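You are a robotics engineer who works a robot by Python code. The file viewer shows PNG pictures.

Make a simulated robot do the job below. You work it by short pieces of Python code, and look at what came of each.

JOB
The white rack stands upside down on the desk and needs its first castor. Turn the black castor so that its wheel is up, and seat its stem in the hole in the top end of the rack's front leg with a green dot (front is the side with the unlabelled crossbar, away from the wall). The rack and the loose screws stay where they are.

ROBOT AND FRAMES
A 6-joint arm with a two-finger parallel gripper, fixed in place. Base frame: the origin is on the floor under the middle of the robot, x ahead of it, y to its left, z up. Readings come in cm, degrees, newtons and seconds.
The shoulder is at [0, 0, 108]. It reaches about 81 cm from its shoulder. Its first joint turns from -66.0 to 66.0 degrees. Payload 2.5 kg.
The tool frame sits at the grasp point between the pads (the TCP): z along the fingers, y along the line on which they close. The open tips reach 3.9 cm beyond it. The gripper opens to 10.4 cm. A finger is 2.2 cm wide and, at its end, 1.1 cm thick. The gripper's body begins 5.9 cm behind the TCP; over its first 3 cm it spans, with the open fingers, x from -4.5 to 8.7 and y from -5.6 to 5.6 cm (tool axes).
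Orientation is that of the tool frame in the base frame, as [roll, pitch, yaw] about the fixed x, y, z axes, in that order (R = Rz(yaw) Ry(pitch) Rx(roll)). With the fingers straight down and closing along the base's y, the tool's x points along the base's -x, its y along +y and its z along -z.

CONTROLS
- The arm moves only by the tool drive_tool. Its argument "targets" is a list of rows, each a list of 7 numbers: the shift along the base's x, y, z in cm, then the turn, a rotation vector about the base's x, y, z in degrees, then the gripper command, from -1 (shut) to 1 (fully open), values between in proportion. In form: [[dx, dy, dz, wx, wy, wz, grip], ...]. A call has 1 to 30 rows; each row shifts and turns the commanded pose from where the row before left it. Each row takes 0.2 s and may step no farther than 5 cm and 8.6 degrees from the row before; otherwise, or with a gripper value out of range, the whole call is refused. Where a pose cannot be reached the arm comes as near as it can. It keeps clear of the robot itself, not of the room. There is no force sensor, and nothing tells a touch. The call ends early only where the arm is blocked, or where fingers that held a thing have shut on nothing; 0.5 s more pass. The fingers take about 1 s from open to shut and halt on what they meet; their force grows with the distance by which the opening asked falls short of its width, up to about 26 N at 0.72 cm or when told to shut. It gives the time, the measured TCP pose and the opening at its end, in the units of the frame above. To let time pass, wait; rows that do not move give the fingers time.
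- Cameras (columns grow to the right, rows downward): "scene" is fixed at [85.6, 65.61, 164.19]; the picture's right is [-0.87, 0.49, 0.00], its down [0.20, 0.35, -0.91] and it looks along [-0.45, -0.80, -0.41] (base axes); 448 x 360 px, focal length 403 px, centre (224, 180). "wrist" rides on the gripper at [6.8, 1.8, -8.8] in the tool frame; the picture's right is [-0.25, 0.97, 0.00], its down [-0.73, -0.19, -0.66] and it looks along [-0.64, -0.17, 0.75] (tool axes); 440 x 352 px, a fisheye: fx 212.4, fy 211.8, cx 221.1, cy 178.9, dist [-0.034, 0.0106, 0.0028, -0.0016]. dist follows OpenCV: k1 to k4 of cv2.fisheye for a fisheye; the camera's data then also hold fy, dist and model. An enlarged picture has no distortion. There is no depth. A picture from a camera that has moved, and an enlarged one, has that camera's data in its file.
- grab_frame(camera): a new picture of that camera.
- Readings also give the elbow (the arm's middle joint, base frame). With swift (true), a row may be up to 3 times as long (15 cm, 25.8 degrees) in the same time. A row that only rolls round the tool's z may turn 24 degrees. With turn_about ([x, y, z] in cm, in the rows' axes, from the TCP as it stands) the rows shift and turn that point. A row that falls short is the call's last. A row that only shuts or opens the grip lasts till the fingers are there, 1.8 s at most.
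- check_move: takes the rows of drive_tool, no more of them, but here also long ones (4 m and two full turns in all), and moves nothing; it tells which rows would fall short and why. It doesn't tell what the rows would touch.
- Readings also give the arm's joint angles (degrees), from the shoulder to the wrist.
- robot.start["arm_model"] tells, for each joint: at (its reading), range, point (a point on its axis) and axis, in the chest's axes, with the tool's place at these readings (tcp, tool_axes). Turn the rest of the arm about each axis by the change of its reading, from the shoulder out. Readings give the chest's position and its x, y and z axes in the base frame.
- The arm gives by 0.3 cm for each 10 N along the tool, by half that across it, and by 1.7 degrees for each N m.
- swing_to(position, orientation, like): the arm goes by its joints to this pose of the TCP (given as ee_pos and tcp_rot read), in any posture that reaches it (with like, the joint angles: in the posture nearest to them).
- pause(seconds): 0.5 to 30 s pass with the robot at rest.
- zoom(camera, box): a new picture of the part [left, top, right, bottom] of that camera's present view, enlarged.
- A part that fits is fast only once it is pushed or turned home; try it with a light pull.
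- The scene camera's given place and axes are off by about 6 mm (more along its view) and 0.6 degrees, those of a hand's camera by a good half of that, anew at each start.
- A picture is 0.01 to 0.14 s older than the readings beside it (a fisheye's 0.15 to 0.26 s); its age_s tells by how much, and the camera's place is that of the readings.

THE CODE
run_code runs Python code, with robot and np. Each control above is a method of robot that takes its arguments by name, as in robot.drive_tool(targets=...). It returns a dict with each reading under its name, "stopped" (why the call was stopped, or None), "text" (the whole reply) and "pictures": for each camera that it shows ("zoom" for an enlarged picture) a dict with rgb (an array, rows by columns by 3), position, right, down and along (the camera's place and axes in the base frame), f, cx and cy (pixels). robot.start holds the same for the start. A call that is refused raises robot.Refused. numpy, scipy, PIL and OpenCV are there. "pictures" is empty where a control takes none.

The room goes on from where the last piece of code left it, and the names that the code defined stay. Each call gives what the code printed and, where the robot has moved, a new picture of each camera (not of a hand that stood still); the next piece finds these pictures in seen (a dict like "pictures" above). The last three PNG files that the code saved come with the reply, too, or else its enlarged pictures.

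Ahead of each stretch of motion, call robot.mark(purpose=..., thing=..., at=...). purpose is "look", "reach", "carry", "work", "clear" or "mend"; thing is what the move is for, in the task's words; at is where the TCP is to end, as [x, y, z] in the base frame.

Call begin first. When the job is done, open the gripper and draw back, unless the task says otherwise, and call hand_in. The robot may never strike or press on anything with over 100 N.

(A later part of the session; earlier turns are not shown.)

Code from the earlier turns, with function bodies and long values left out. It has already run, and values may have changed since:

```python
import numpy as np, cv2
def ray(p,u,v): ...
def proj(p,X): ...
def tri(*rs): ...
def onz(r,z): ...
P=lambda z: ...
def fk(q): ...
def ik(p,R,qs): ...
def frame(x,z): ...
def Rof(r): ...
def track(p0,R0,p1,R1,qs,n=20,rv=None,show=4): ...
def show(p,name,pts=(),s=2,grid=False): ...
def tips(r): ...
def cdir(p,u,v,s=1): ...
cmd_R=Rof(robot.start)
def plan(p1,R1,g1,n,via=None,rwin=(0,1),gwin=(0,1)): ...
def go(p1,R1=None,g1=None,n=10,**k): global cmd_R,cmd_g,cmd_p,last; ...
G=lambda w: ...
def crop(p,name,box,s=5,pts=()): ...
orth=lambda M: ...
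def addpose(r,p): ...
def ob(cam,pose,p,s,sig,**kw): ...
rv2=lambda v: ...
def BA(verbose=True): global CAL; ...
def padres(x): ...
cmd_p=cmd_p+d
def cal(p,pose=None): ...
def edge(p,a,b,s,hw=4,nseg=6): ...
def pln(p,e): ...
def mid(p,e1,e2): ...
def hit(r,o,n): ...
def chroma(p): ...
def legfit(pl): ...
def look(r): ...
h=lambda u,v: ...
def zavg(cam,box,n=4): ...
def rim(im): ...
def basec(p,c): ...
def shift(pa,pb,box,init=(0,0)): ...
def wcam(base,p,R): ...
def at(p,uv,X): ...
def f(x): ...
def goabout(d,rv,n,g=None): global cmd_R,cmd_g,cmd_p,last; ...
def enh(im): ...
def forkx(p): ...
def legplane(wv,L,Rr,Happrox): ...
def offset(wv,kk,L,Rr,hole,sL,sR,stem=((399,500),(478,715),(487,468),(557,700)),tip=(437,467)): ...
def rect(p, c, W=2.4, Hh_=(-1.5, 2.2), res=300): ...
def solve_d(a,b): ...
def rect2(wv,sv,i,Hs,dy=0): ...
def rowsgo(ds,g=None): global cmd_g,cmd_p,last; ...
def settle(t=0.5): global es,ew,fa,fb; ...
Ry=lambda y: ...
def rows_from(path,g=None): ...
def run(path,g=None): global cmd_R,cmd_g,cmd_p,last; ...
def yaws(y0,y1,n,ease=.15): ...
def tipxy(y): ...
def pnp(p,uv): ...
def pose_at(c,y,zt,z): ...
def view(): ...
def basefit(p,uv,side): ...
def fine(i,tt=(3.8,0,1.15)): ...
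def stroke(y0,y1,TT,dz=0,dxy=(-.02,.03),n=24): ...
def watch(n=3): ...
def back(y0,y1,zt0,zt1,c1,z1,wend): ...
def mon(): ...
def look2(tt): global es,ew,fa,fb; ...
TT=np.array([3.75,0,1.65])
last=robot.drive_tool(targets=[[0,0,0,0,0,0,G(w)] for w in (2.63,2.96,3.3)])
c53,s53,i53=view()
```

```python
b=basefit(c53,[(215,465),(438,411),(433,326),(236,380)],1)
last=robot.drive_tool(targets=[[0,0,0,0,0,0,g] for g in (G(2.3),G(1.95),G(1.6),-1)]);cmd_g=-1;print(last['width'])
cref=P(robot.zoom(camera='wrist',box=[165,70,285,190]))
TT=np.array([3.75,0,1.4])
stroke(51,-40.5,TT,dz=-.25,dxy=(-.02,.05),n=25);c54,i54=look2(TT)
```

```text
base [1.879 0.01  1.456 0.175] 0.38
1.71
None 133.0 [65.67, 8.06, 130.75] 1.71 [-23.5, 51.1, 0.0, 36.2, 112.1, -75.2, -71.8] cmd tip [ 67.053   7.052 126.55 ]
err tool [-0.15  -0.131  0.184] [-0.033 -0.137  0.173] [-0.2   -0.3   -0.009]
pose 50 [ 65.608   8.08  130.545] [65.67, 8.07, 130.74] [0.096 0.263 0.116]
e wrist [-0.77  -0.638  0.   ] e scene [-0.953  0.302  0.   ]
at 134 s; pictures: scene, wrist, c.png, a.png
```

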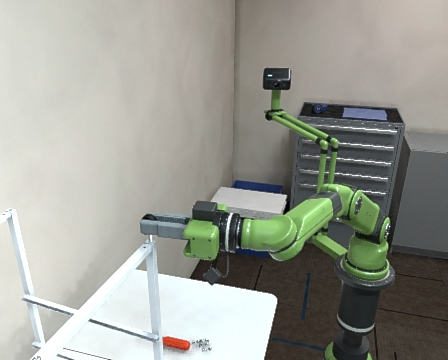

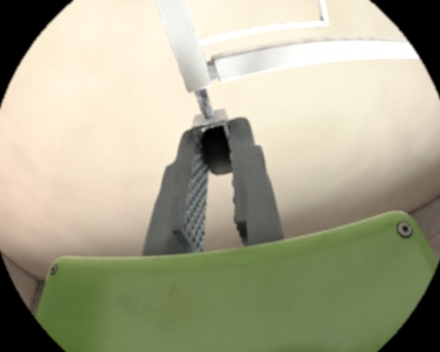

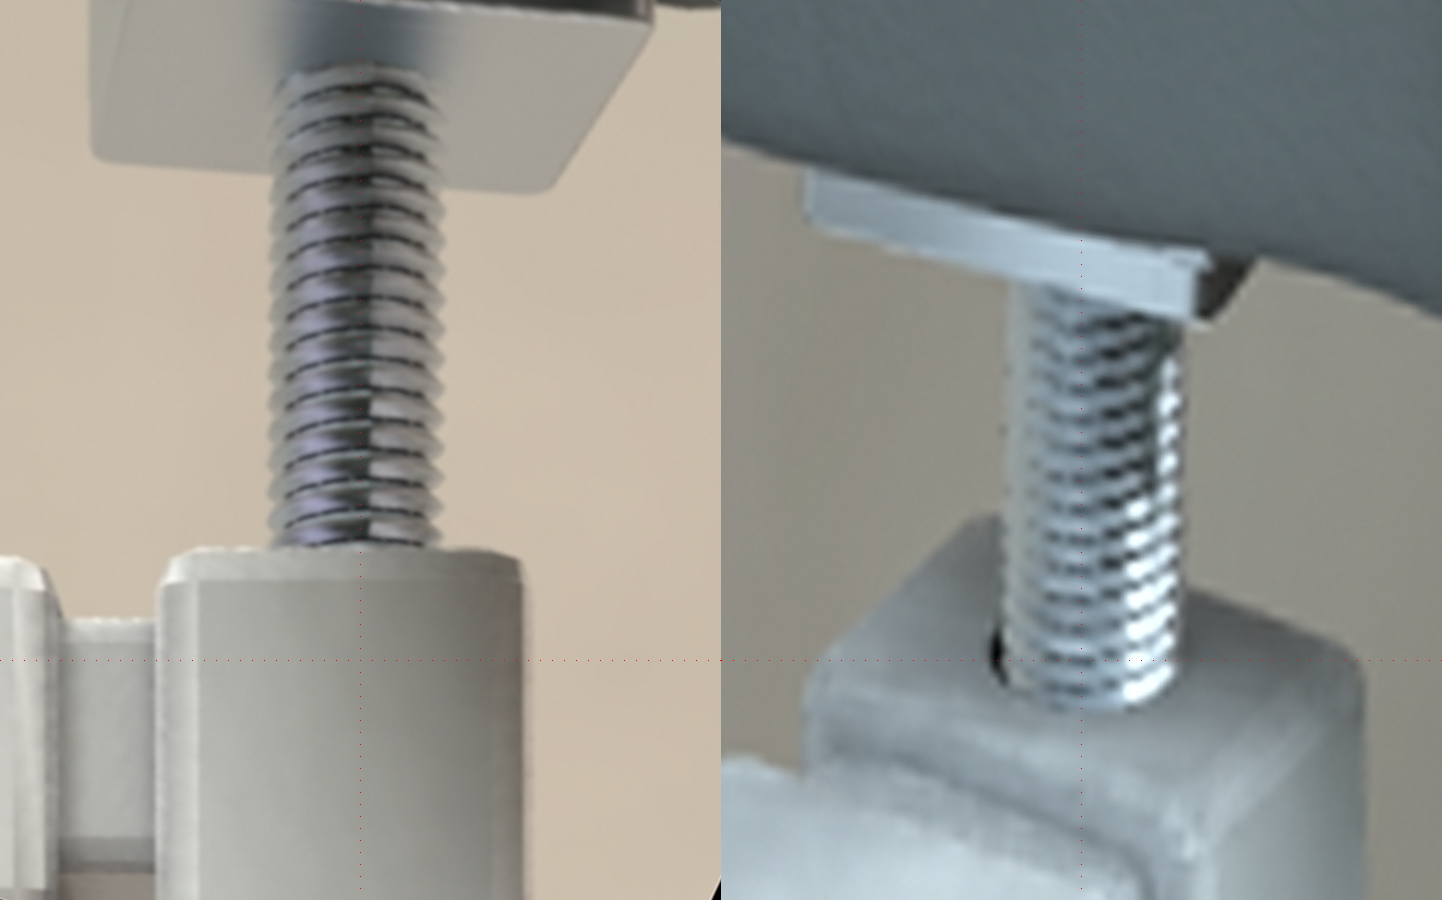

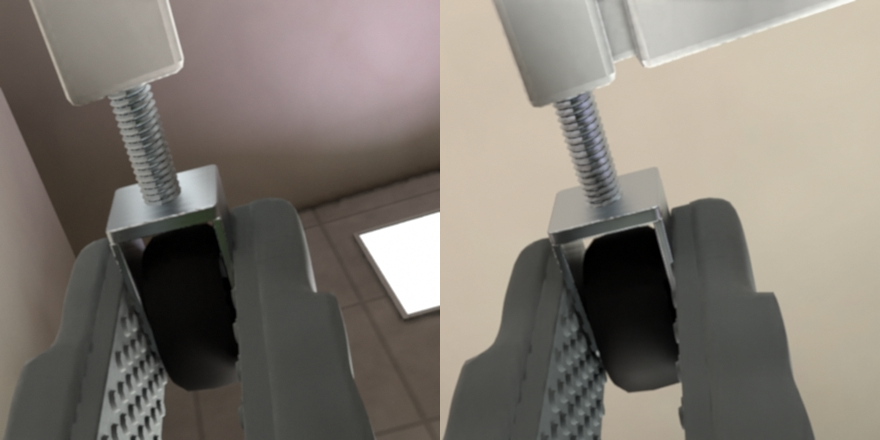

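```python
TT=np.array([3.7,0,1.45])
stroke(-40.5,45,TT,dz=-.05,dxy=(.05,-.05),n=22);c55,i55=look2(TT)
```

```text
None 138.5 [65.69, 6.19, 130.6] 1.71 [9.5, 43.1, 0.0, 52.1, -68.4, -63.9, 100.6] cmd tip [ 67.079   7.599 126.5  ]
err tool [-0.05  -0.014 -0.088] [-0.037 -0.141 -0.105] [ 0.2   -0.393 -0.077]
pose 51 [ 65.64    6.087 130.561] [65.69, 6.19, 130.6] [-0.007  0.049  0.015]
e wrist [ 0.573 -0.82   0.   ] e scene [-0.953  0.302  0.   ]
at 139 s; pictures: scene, wrist, c.png, a.png
```

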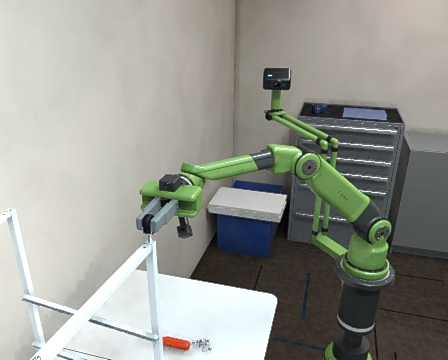

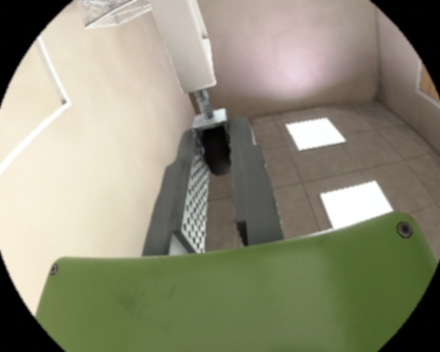

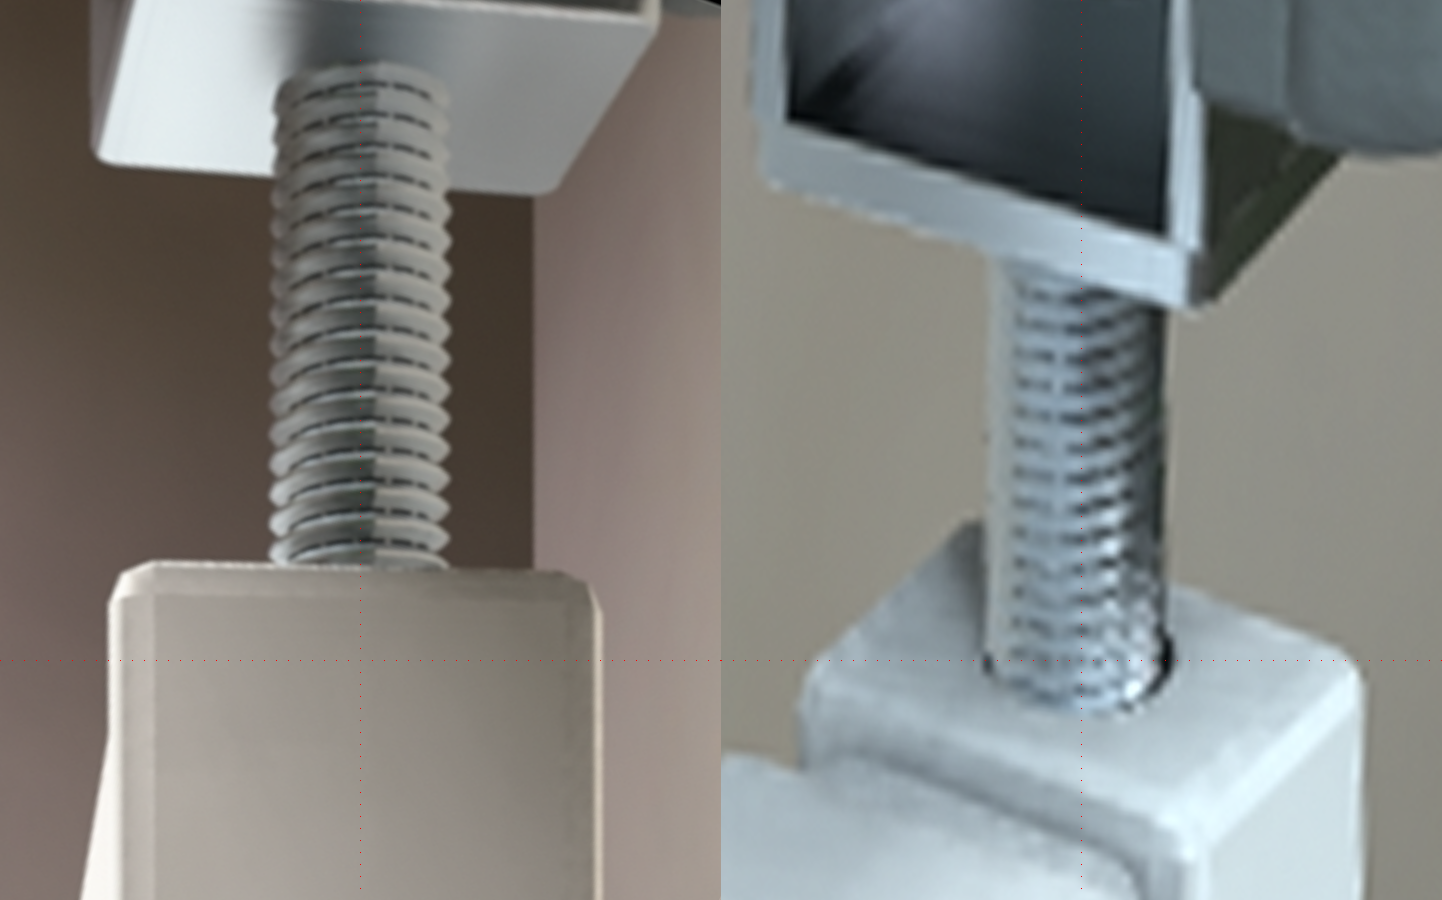

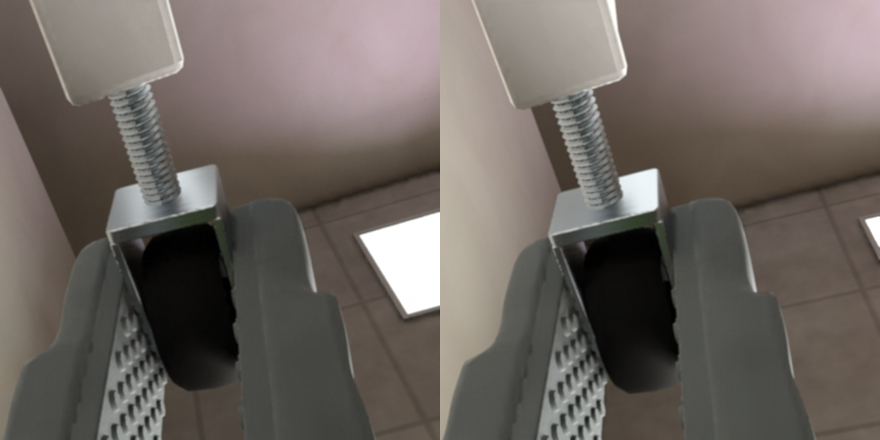

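```python
robot.mark(purpose='work',thing='black castor (light pull)',at=[float(v) for v in cmd_p+[0,0,.36]])
rowsgo([[0,0,.18]]*2);c56,i56=look2(TT)
```

```text
None 139.5 [65.89, 6.22, 130.62] 1.71 [9.5, 43.4, 0.0, 51.3, -69.2, -64.0, 101.7] cmd tip [ 67.079   7.599 126.86 ]
err tool [ 0.29  -0.134  0.074] [ 0.352 -0.176 -0.039] [ 0.2   -0.059  0.081]
pose 52 [ 65.757   6.07  130.765] [65.83, 6.07, 130.87] [-0.148  0.068  0.031]
e wrist [ 0.572 -0.821  0.   ] e scene [-0.953  0.302  0.   ]
at 140 s; pictures: scene, wrist, c.png, a.png
```

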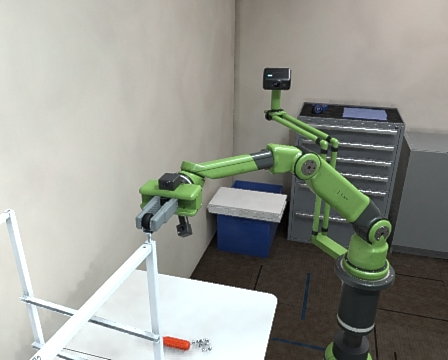

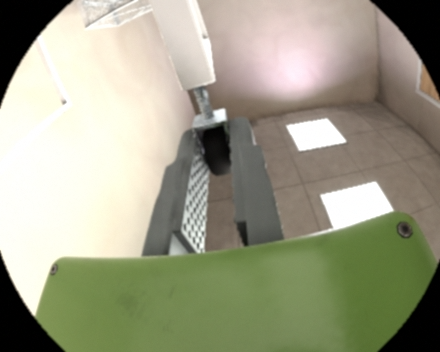

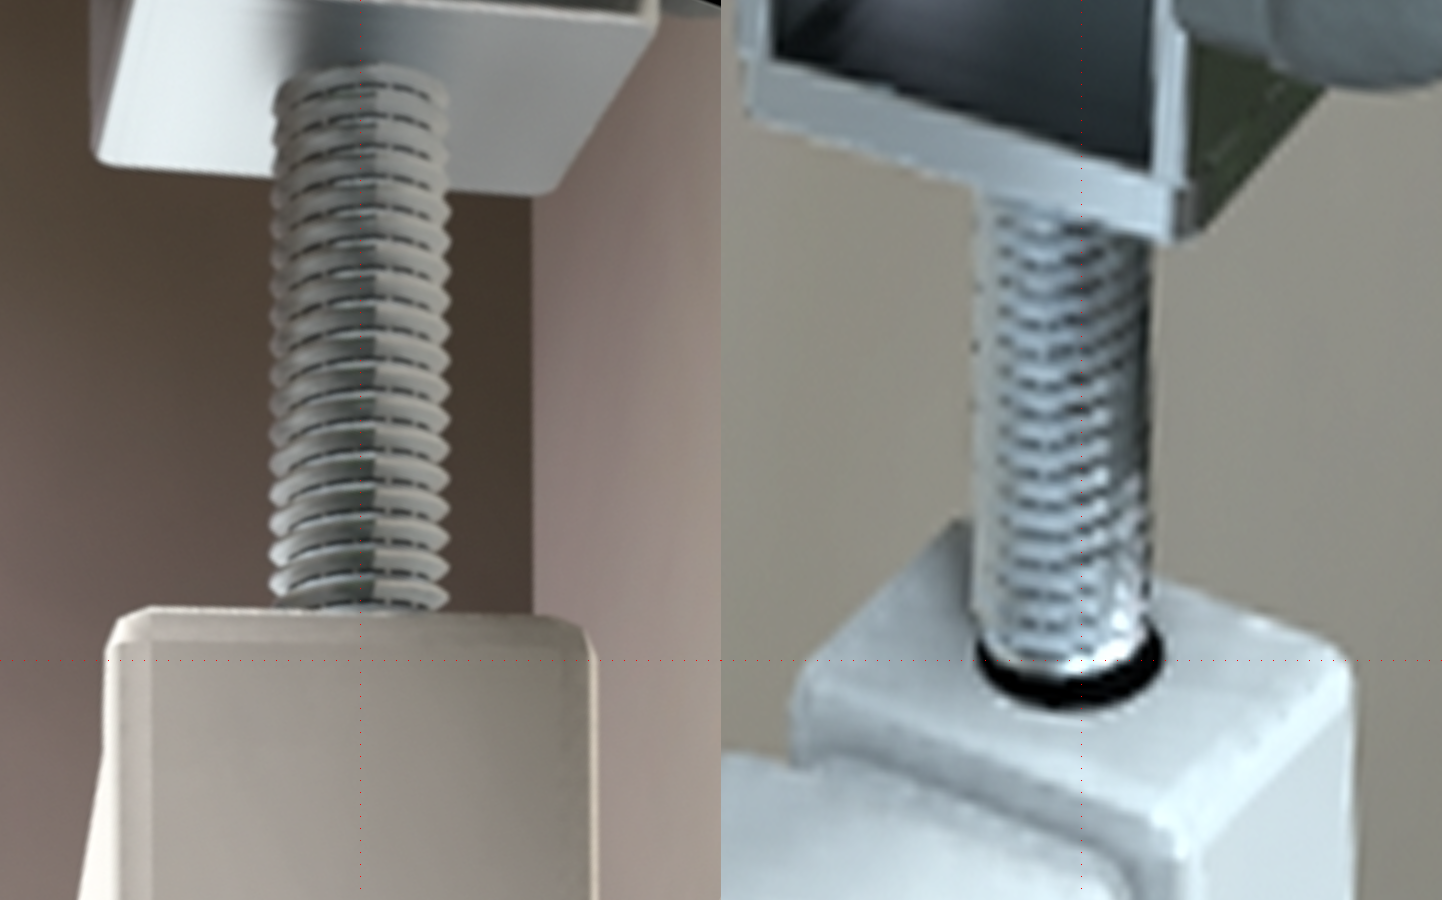

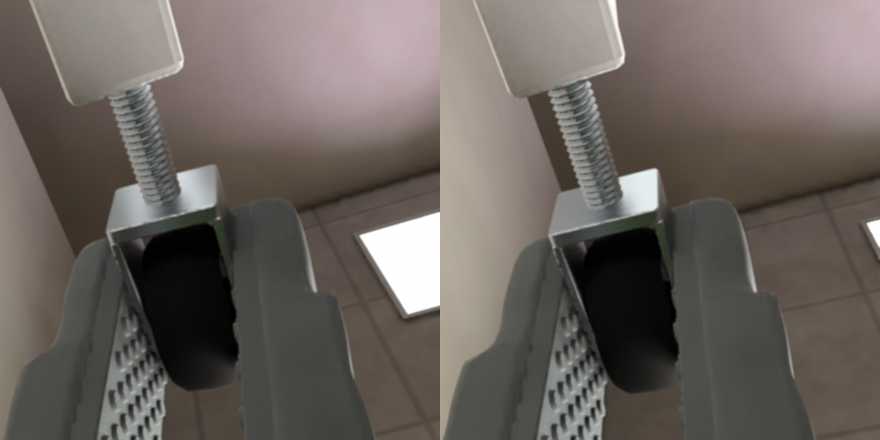

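```python
c57,i57=look2(TT)
```

```text
pose 53 [ 65.762   6.085 130.757] [65.83, 6.09, 130.86] [-0.092 -0.038 -0.139]
e wrist [ 0.573 -0.819  0.   ] e scene [-0.953  0.302  0.   ]
at 140 s; pictures: scene, wrist, c.png, a.png
```

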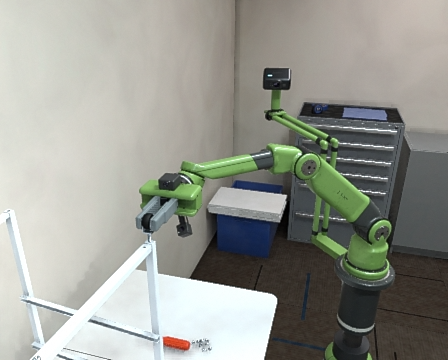

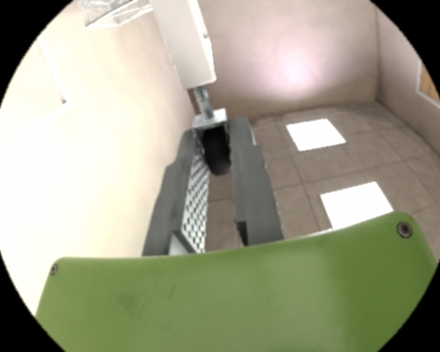

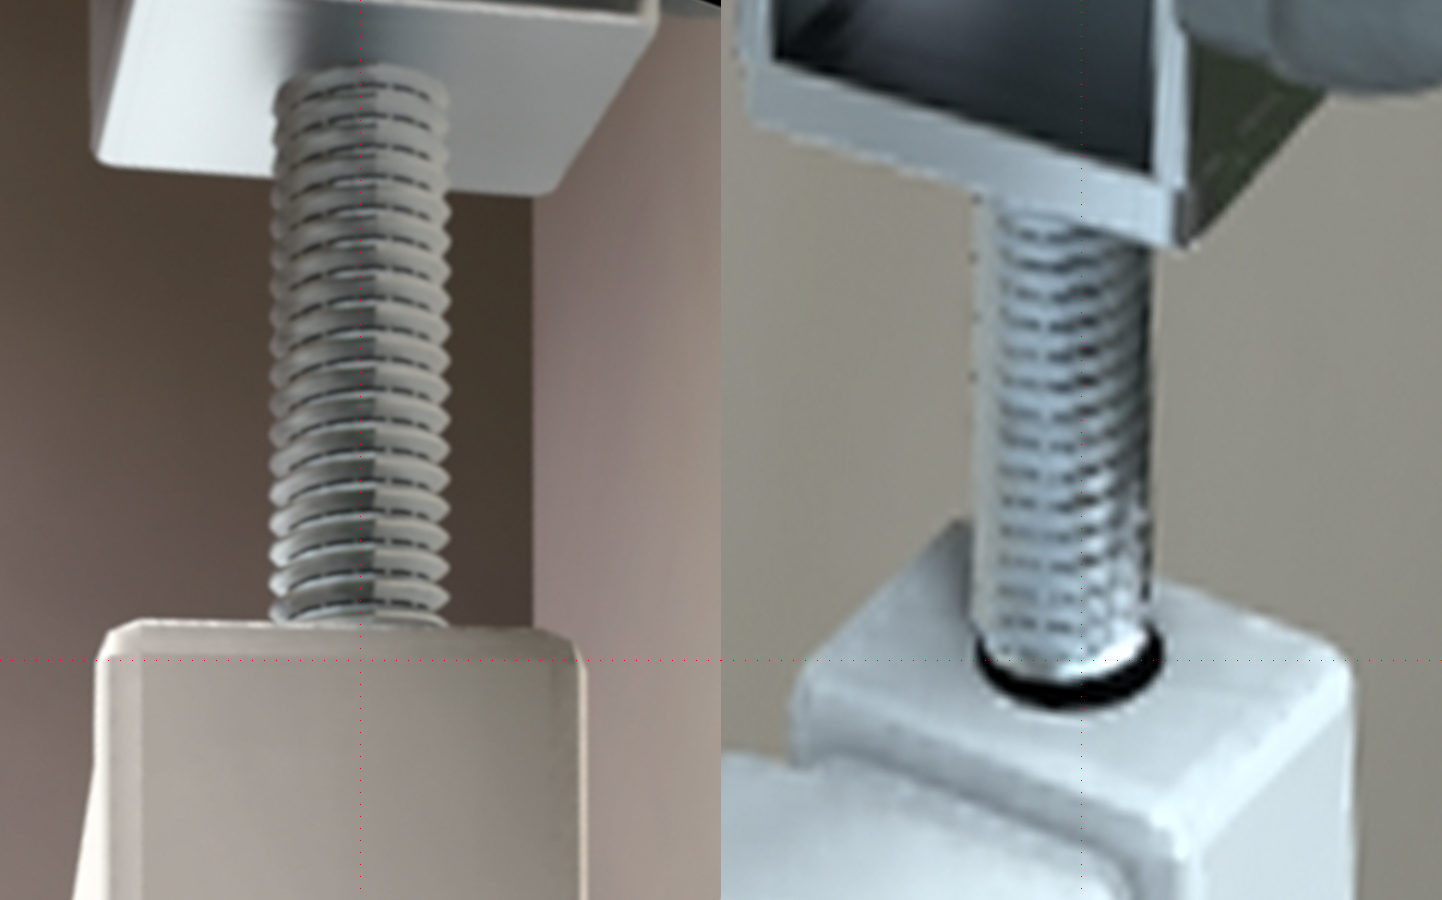

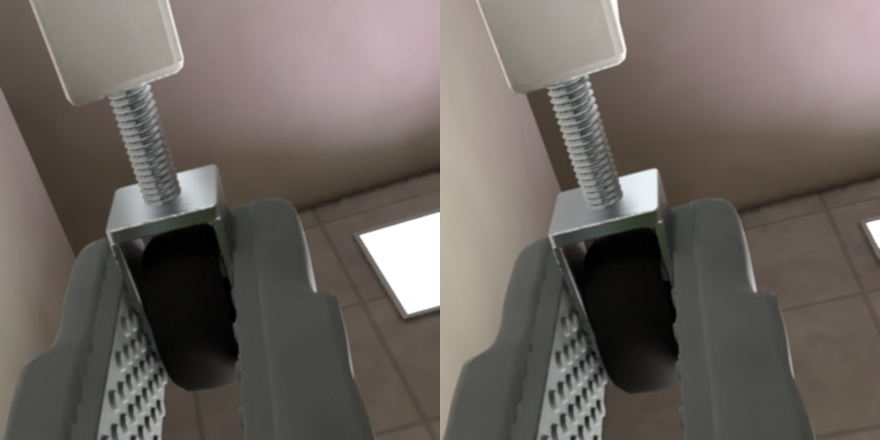

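```python
Hc=np.array([66.73,7.31,127.12])
robot.mark(purpose='work',thing='black castor (lift clear to press it home again)',at=[float(v) for v in cmd_p+[.04,.07,.1]])
rowsgo([[0,0,.6],[.04,.07,1.1],[0,0,.6],[0,0,0],[0,0,-.6],[0,0,-1.0],[0,0,-.45],[0,0,-.15]]);c58,i58=look2(TT)
```

```text
None 142.4 [65.79, 6.15, 130.77] 1.71 [9.4, 43.4, 0.0, 50.9, -69.4, -63.8, 101.7] cmd tip [ 67.119   7.669 126.96 ]
err tool [ 0.24  -0.134 -0.124] [ 0.224 -0.16  -0.046] [ 0.1   -0.175 -0.097]
pose 54 [ 65.899   6.196 130.78 ] [65.78, 6.15, 130.76] [-0.019  0.012  0.134]
e wrist [ 0.572 -0.82   0.   ] e scene [-0.953  0.302  0.   ]
at 143 s; pictures: scene, wrist, c.png, a.png
```

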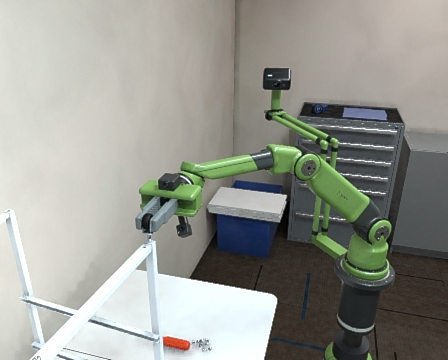

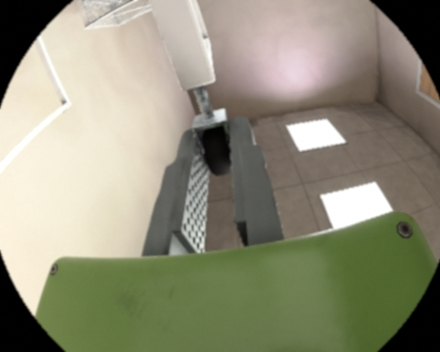

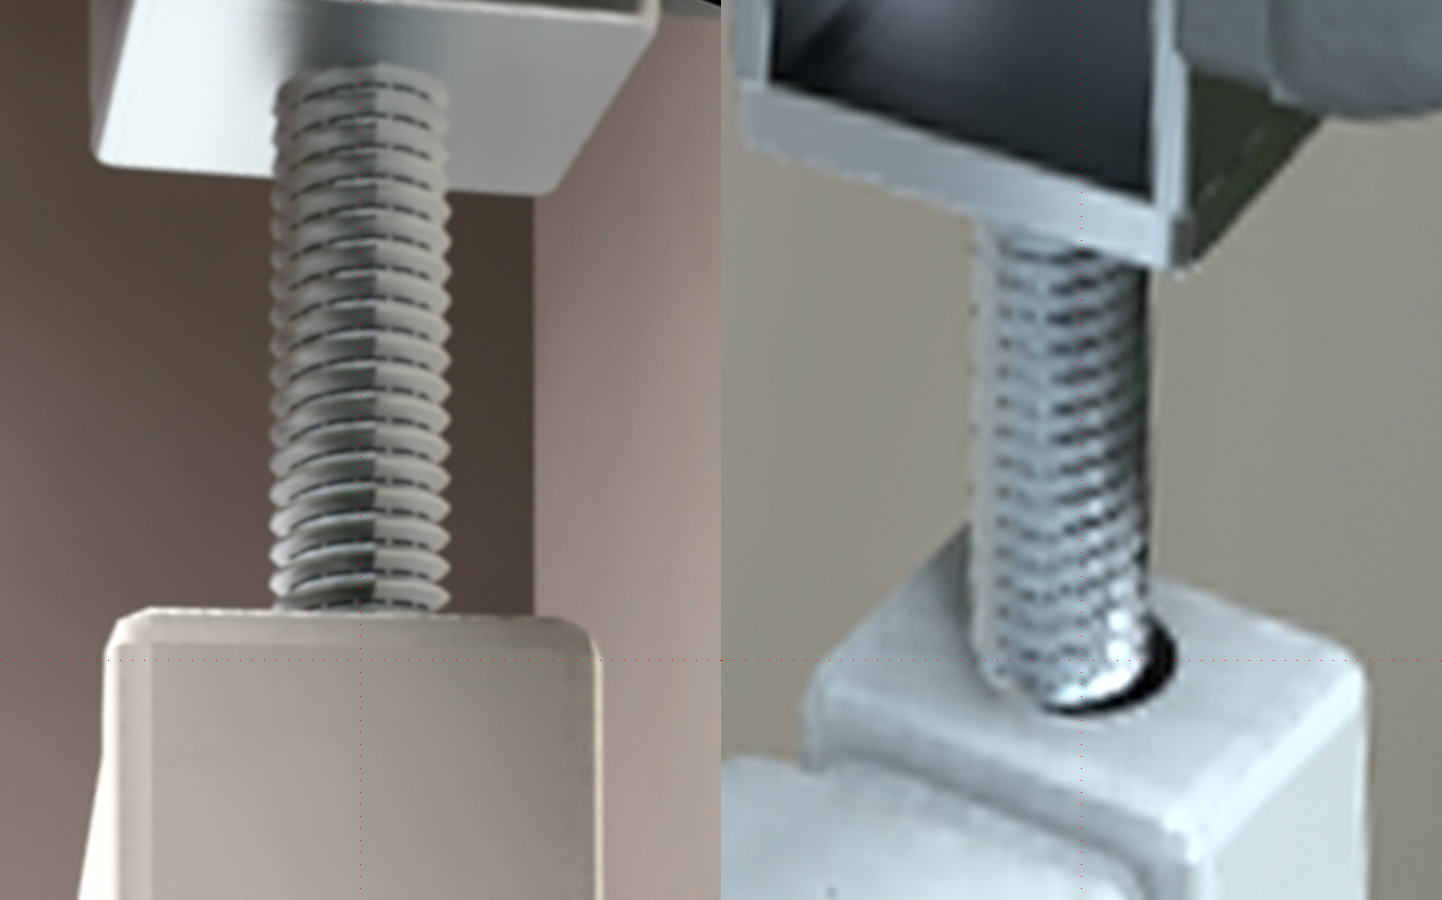

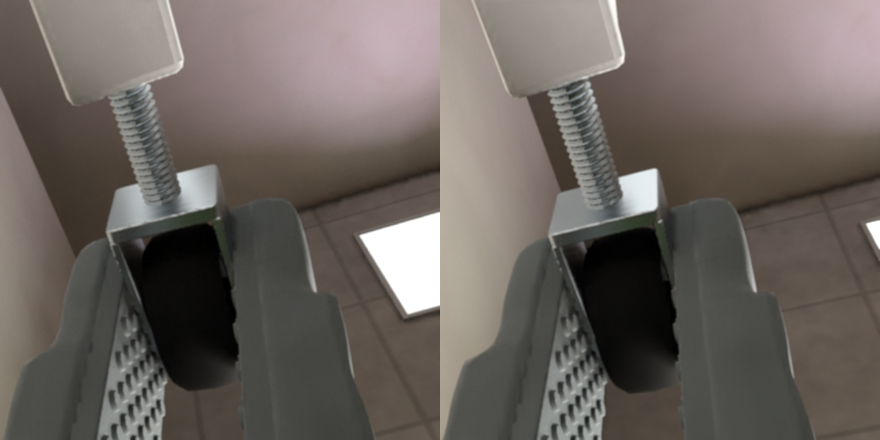

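```python
robot.mark(purpose='work',thing='black castor (press home)',at=[float(v) for v in cmd_p+[-.07,.02,-1.0]])
rowsgo([[-.07,.015,0],[0,0,-.12],[0,0,-.14]]);robot.pause(seconds=.5);c59,i59=look2(TT)
```

```text
None 143.9 [65.67, 6.25, 130.73] 1.71 [9.5, 43.0, 0.0, 52.2, -68.7, -63.9, 100.7] cmd tip [ 67.049   7.684 126.7  ]
err tool [ 0.02  -0.039 -0.099] [ 0.209 -0.181 -0.166] [-0.    -0.361 -0.172]
pose 55 [ 65.776   6.083 130.585] [65.67, 6.25, 130.73] [-0.131 -0.008  0.041]
e wrist [ 0.572 -0.82   0.   ] e scene [-0.953  0.302  0.   ]
at 145 s; pictures: scene, wrist, c.png, a.png
```

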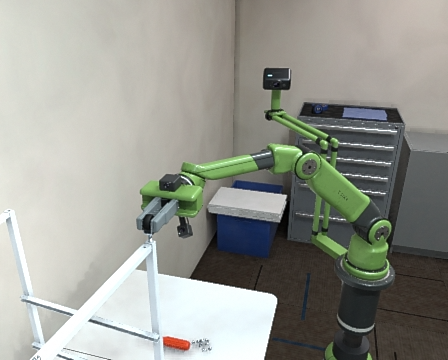

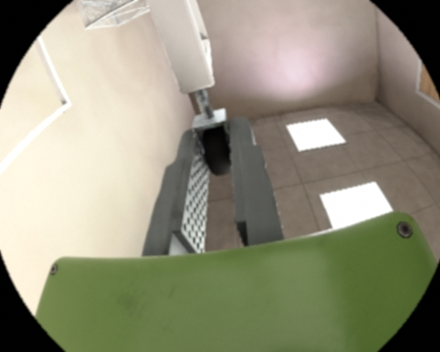

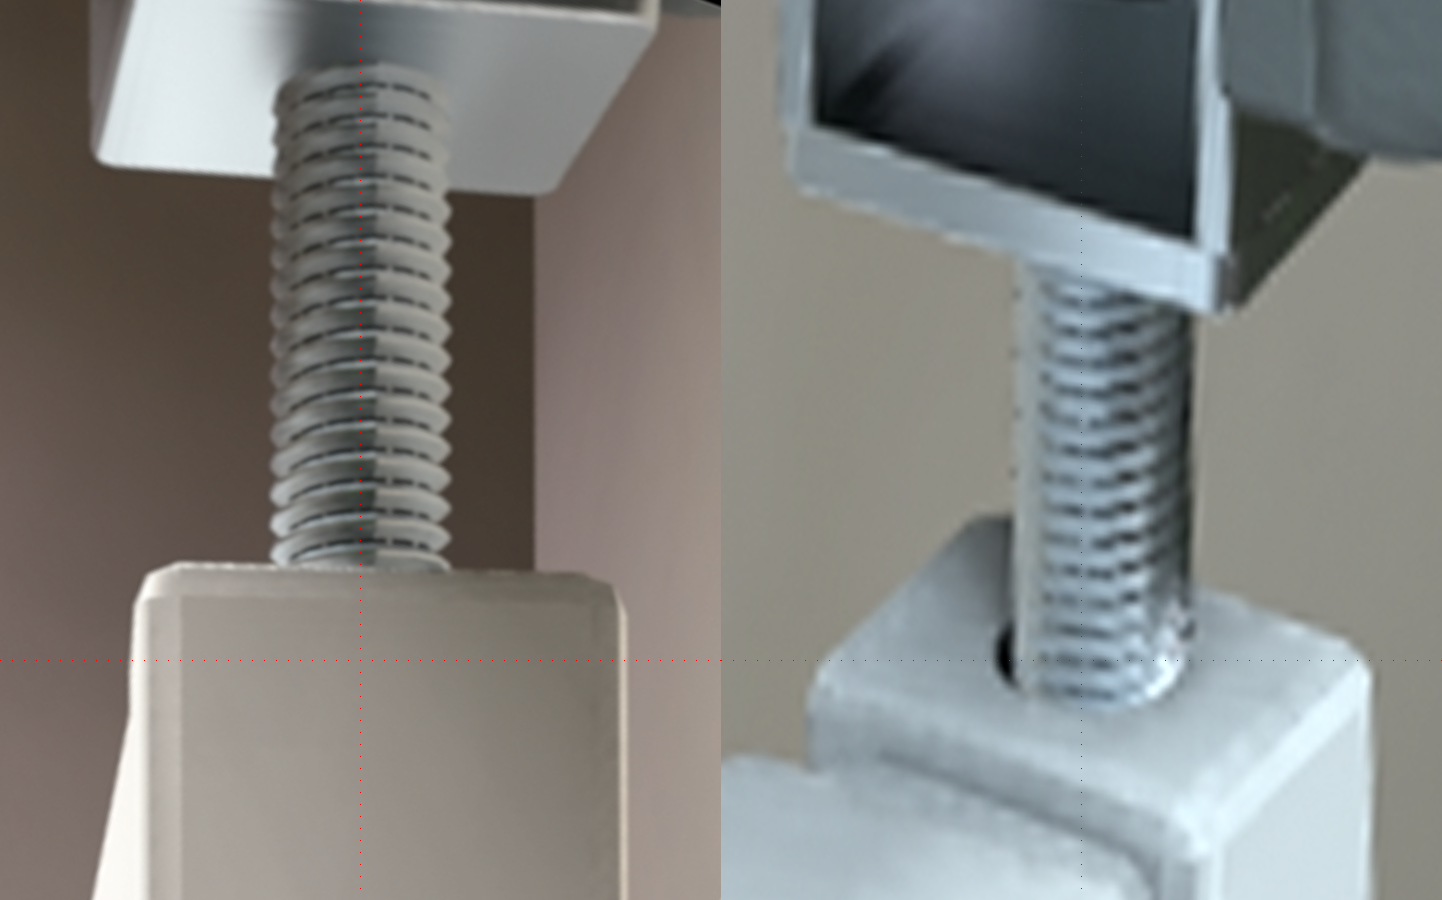

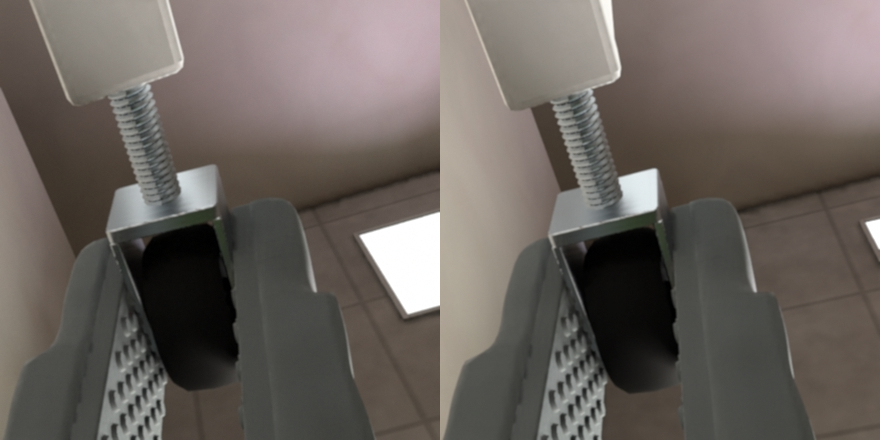

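```python
import inspect
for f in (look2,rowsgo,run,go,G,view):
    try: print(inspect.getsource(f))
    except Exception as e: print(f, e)
print(cmd_p,cmd_R,cmd_g)
look2(TT)
```

```text
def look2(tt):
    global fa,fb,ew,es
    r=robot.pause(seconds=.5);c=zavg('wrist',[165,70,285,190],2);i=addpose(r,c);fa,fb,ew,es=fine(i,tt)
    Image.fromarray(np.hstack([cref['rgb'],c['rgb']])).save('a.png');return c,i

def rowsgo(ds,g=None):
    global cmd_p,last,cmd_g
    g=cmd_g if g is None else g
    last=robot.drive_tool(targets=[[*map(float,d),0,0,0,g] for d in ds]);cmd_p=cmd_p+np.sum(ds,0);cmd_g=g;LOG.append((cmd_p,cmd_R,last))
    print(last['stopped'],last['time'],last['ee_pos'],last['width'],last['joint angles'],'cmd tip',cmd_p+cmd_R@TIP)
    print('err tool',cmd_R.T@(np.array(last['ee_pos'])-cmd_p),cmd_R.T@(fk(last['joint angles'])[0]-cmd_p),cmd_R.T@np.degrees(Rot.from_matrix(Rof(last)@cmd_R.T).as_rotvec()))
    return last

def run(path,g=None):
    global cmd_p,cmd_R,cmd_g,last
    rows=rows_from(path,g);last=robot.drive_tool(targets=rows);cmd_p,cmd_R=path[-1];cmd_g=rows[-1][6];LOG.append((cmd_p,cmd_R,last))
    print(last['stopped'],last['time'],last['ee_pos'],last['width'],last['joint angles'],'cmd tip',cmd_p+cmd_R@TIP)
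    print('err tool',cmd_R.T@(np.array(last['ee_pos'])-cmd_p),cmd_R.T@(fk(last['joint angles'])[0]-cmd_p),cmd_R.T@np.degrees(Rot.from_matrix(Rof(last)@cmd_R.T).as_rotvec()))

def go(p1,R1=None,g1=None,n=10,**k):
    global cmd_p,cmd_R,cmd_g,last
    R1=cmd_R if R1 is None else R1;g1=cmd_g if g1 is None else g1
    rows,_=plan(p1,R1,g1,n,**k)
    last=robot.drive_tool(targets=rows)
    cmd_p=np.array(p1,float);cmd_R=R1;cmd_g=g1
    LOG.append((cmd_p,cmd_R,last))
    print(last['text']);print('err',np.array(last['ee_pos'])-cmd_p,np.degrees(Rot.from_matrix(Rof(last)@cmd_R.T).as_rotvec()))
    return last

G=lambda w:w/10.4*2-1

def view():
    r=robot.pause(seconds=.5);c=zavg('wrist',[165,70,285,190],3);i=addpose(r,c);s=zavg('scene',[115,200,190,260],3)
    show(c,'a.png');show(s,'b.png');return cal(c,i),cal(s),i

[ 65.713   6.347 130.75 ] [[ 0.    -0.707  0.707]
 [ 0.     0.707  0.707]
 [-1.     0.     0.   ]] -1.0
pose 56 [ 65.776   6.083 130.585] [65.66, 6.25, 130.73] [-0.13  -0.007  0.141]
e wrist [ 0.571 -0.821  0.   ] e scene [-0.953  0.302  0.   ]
at 145 s; pictures: scene, wrist, c.png, a.png
```

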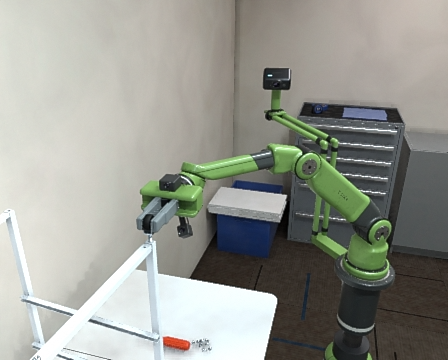

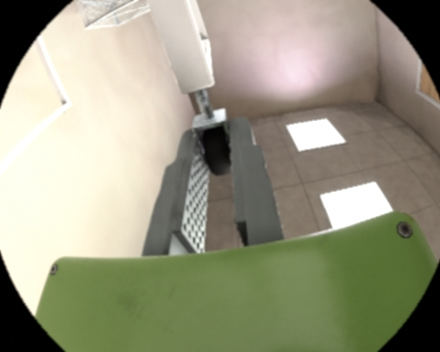

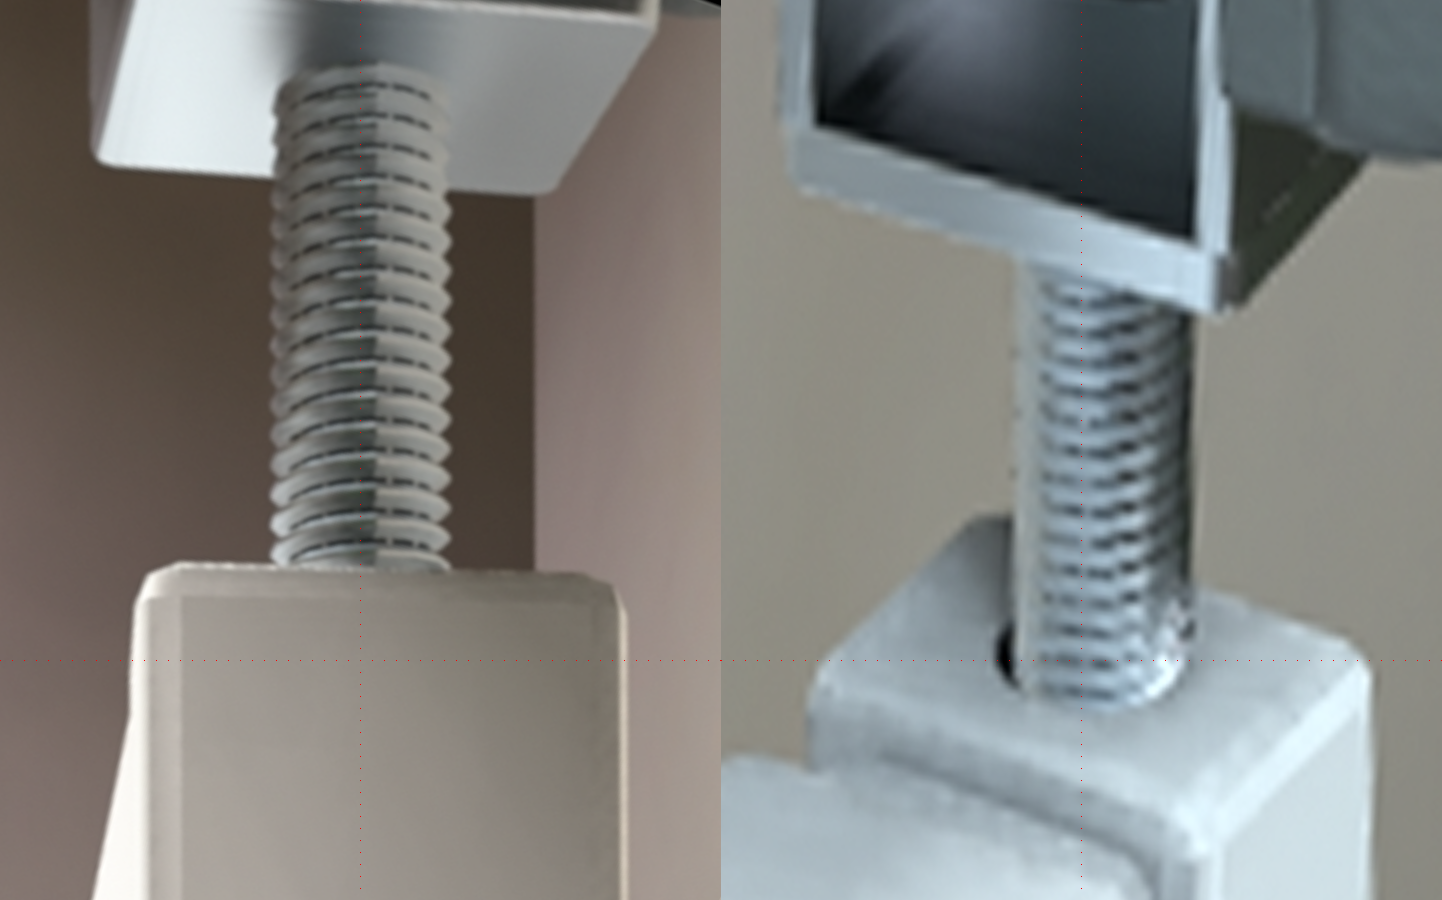

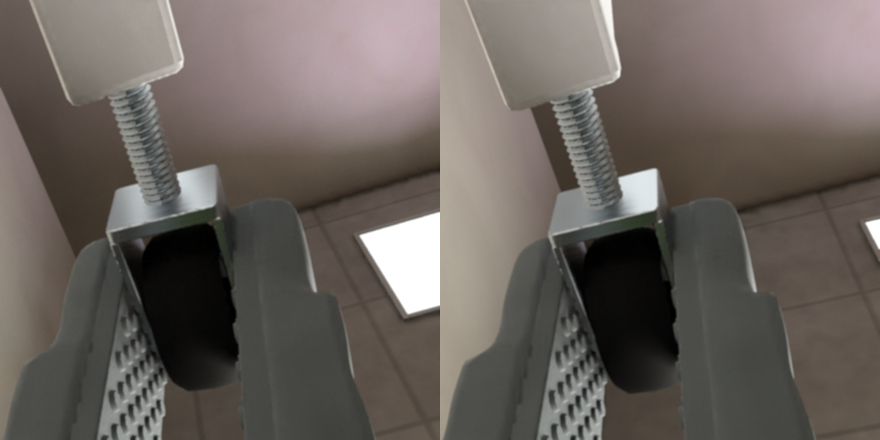

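```python
robot.mark(purpose='work',thing='black castor (press home)',at=[float(v) for v in cmd_p+np.array([.04,-.03,-.6])])
rowsgo([[.04,-.03,-.1],[0,0,-.25],[0,0,-.25]])
look2(TT)
```

```text
None 146.2 [65.63, 6.2, 130.7] 1.71 [9.5, 42.8, 0.0, 53.0, -67.5, -63.9, 99.4] cmd tip [ 67.089   7.654 126.1  ]
err tool [-0.55   0.004 -0.17 ] [-0.418 -0.115 -0.22 ] [ 0.3   -0.861 -0.262]
pose 57 [ 65.654   6.195 130.612] [65.61, 6.2, 130.7] [-0.057  0.018  0.159]
e wrist [ 0.57  -0.822  0.   ] e scene [-0.953  0.302  0.   ]
at 147 s; pictures: scene, wrist, c.png, a.png
```

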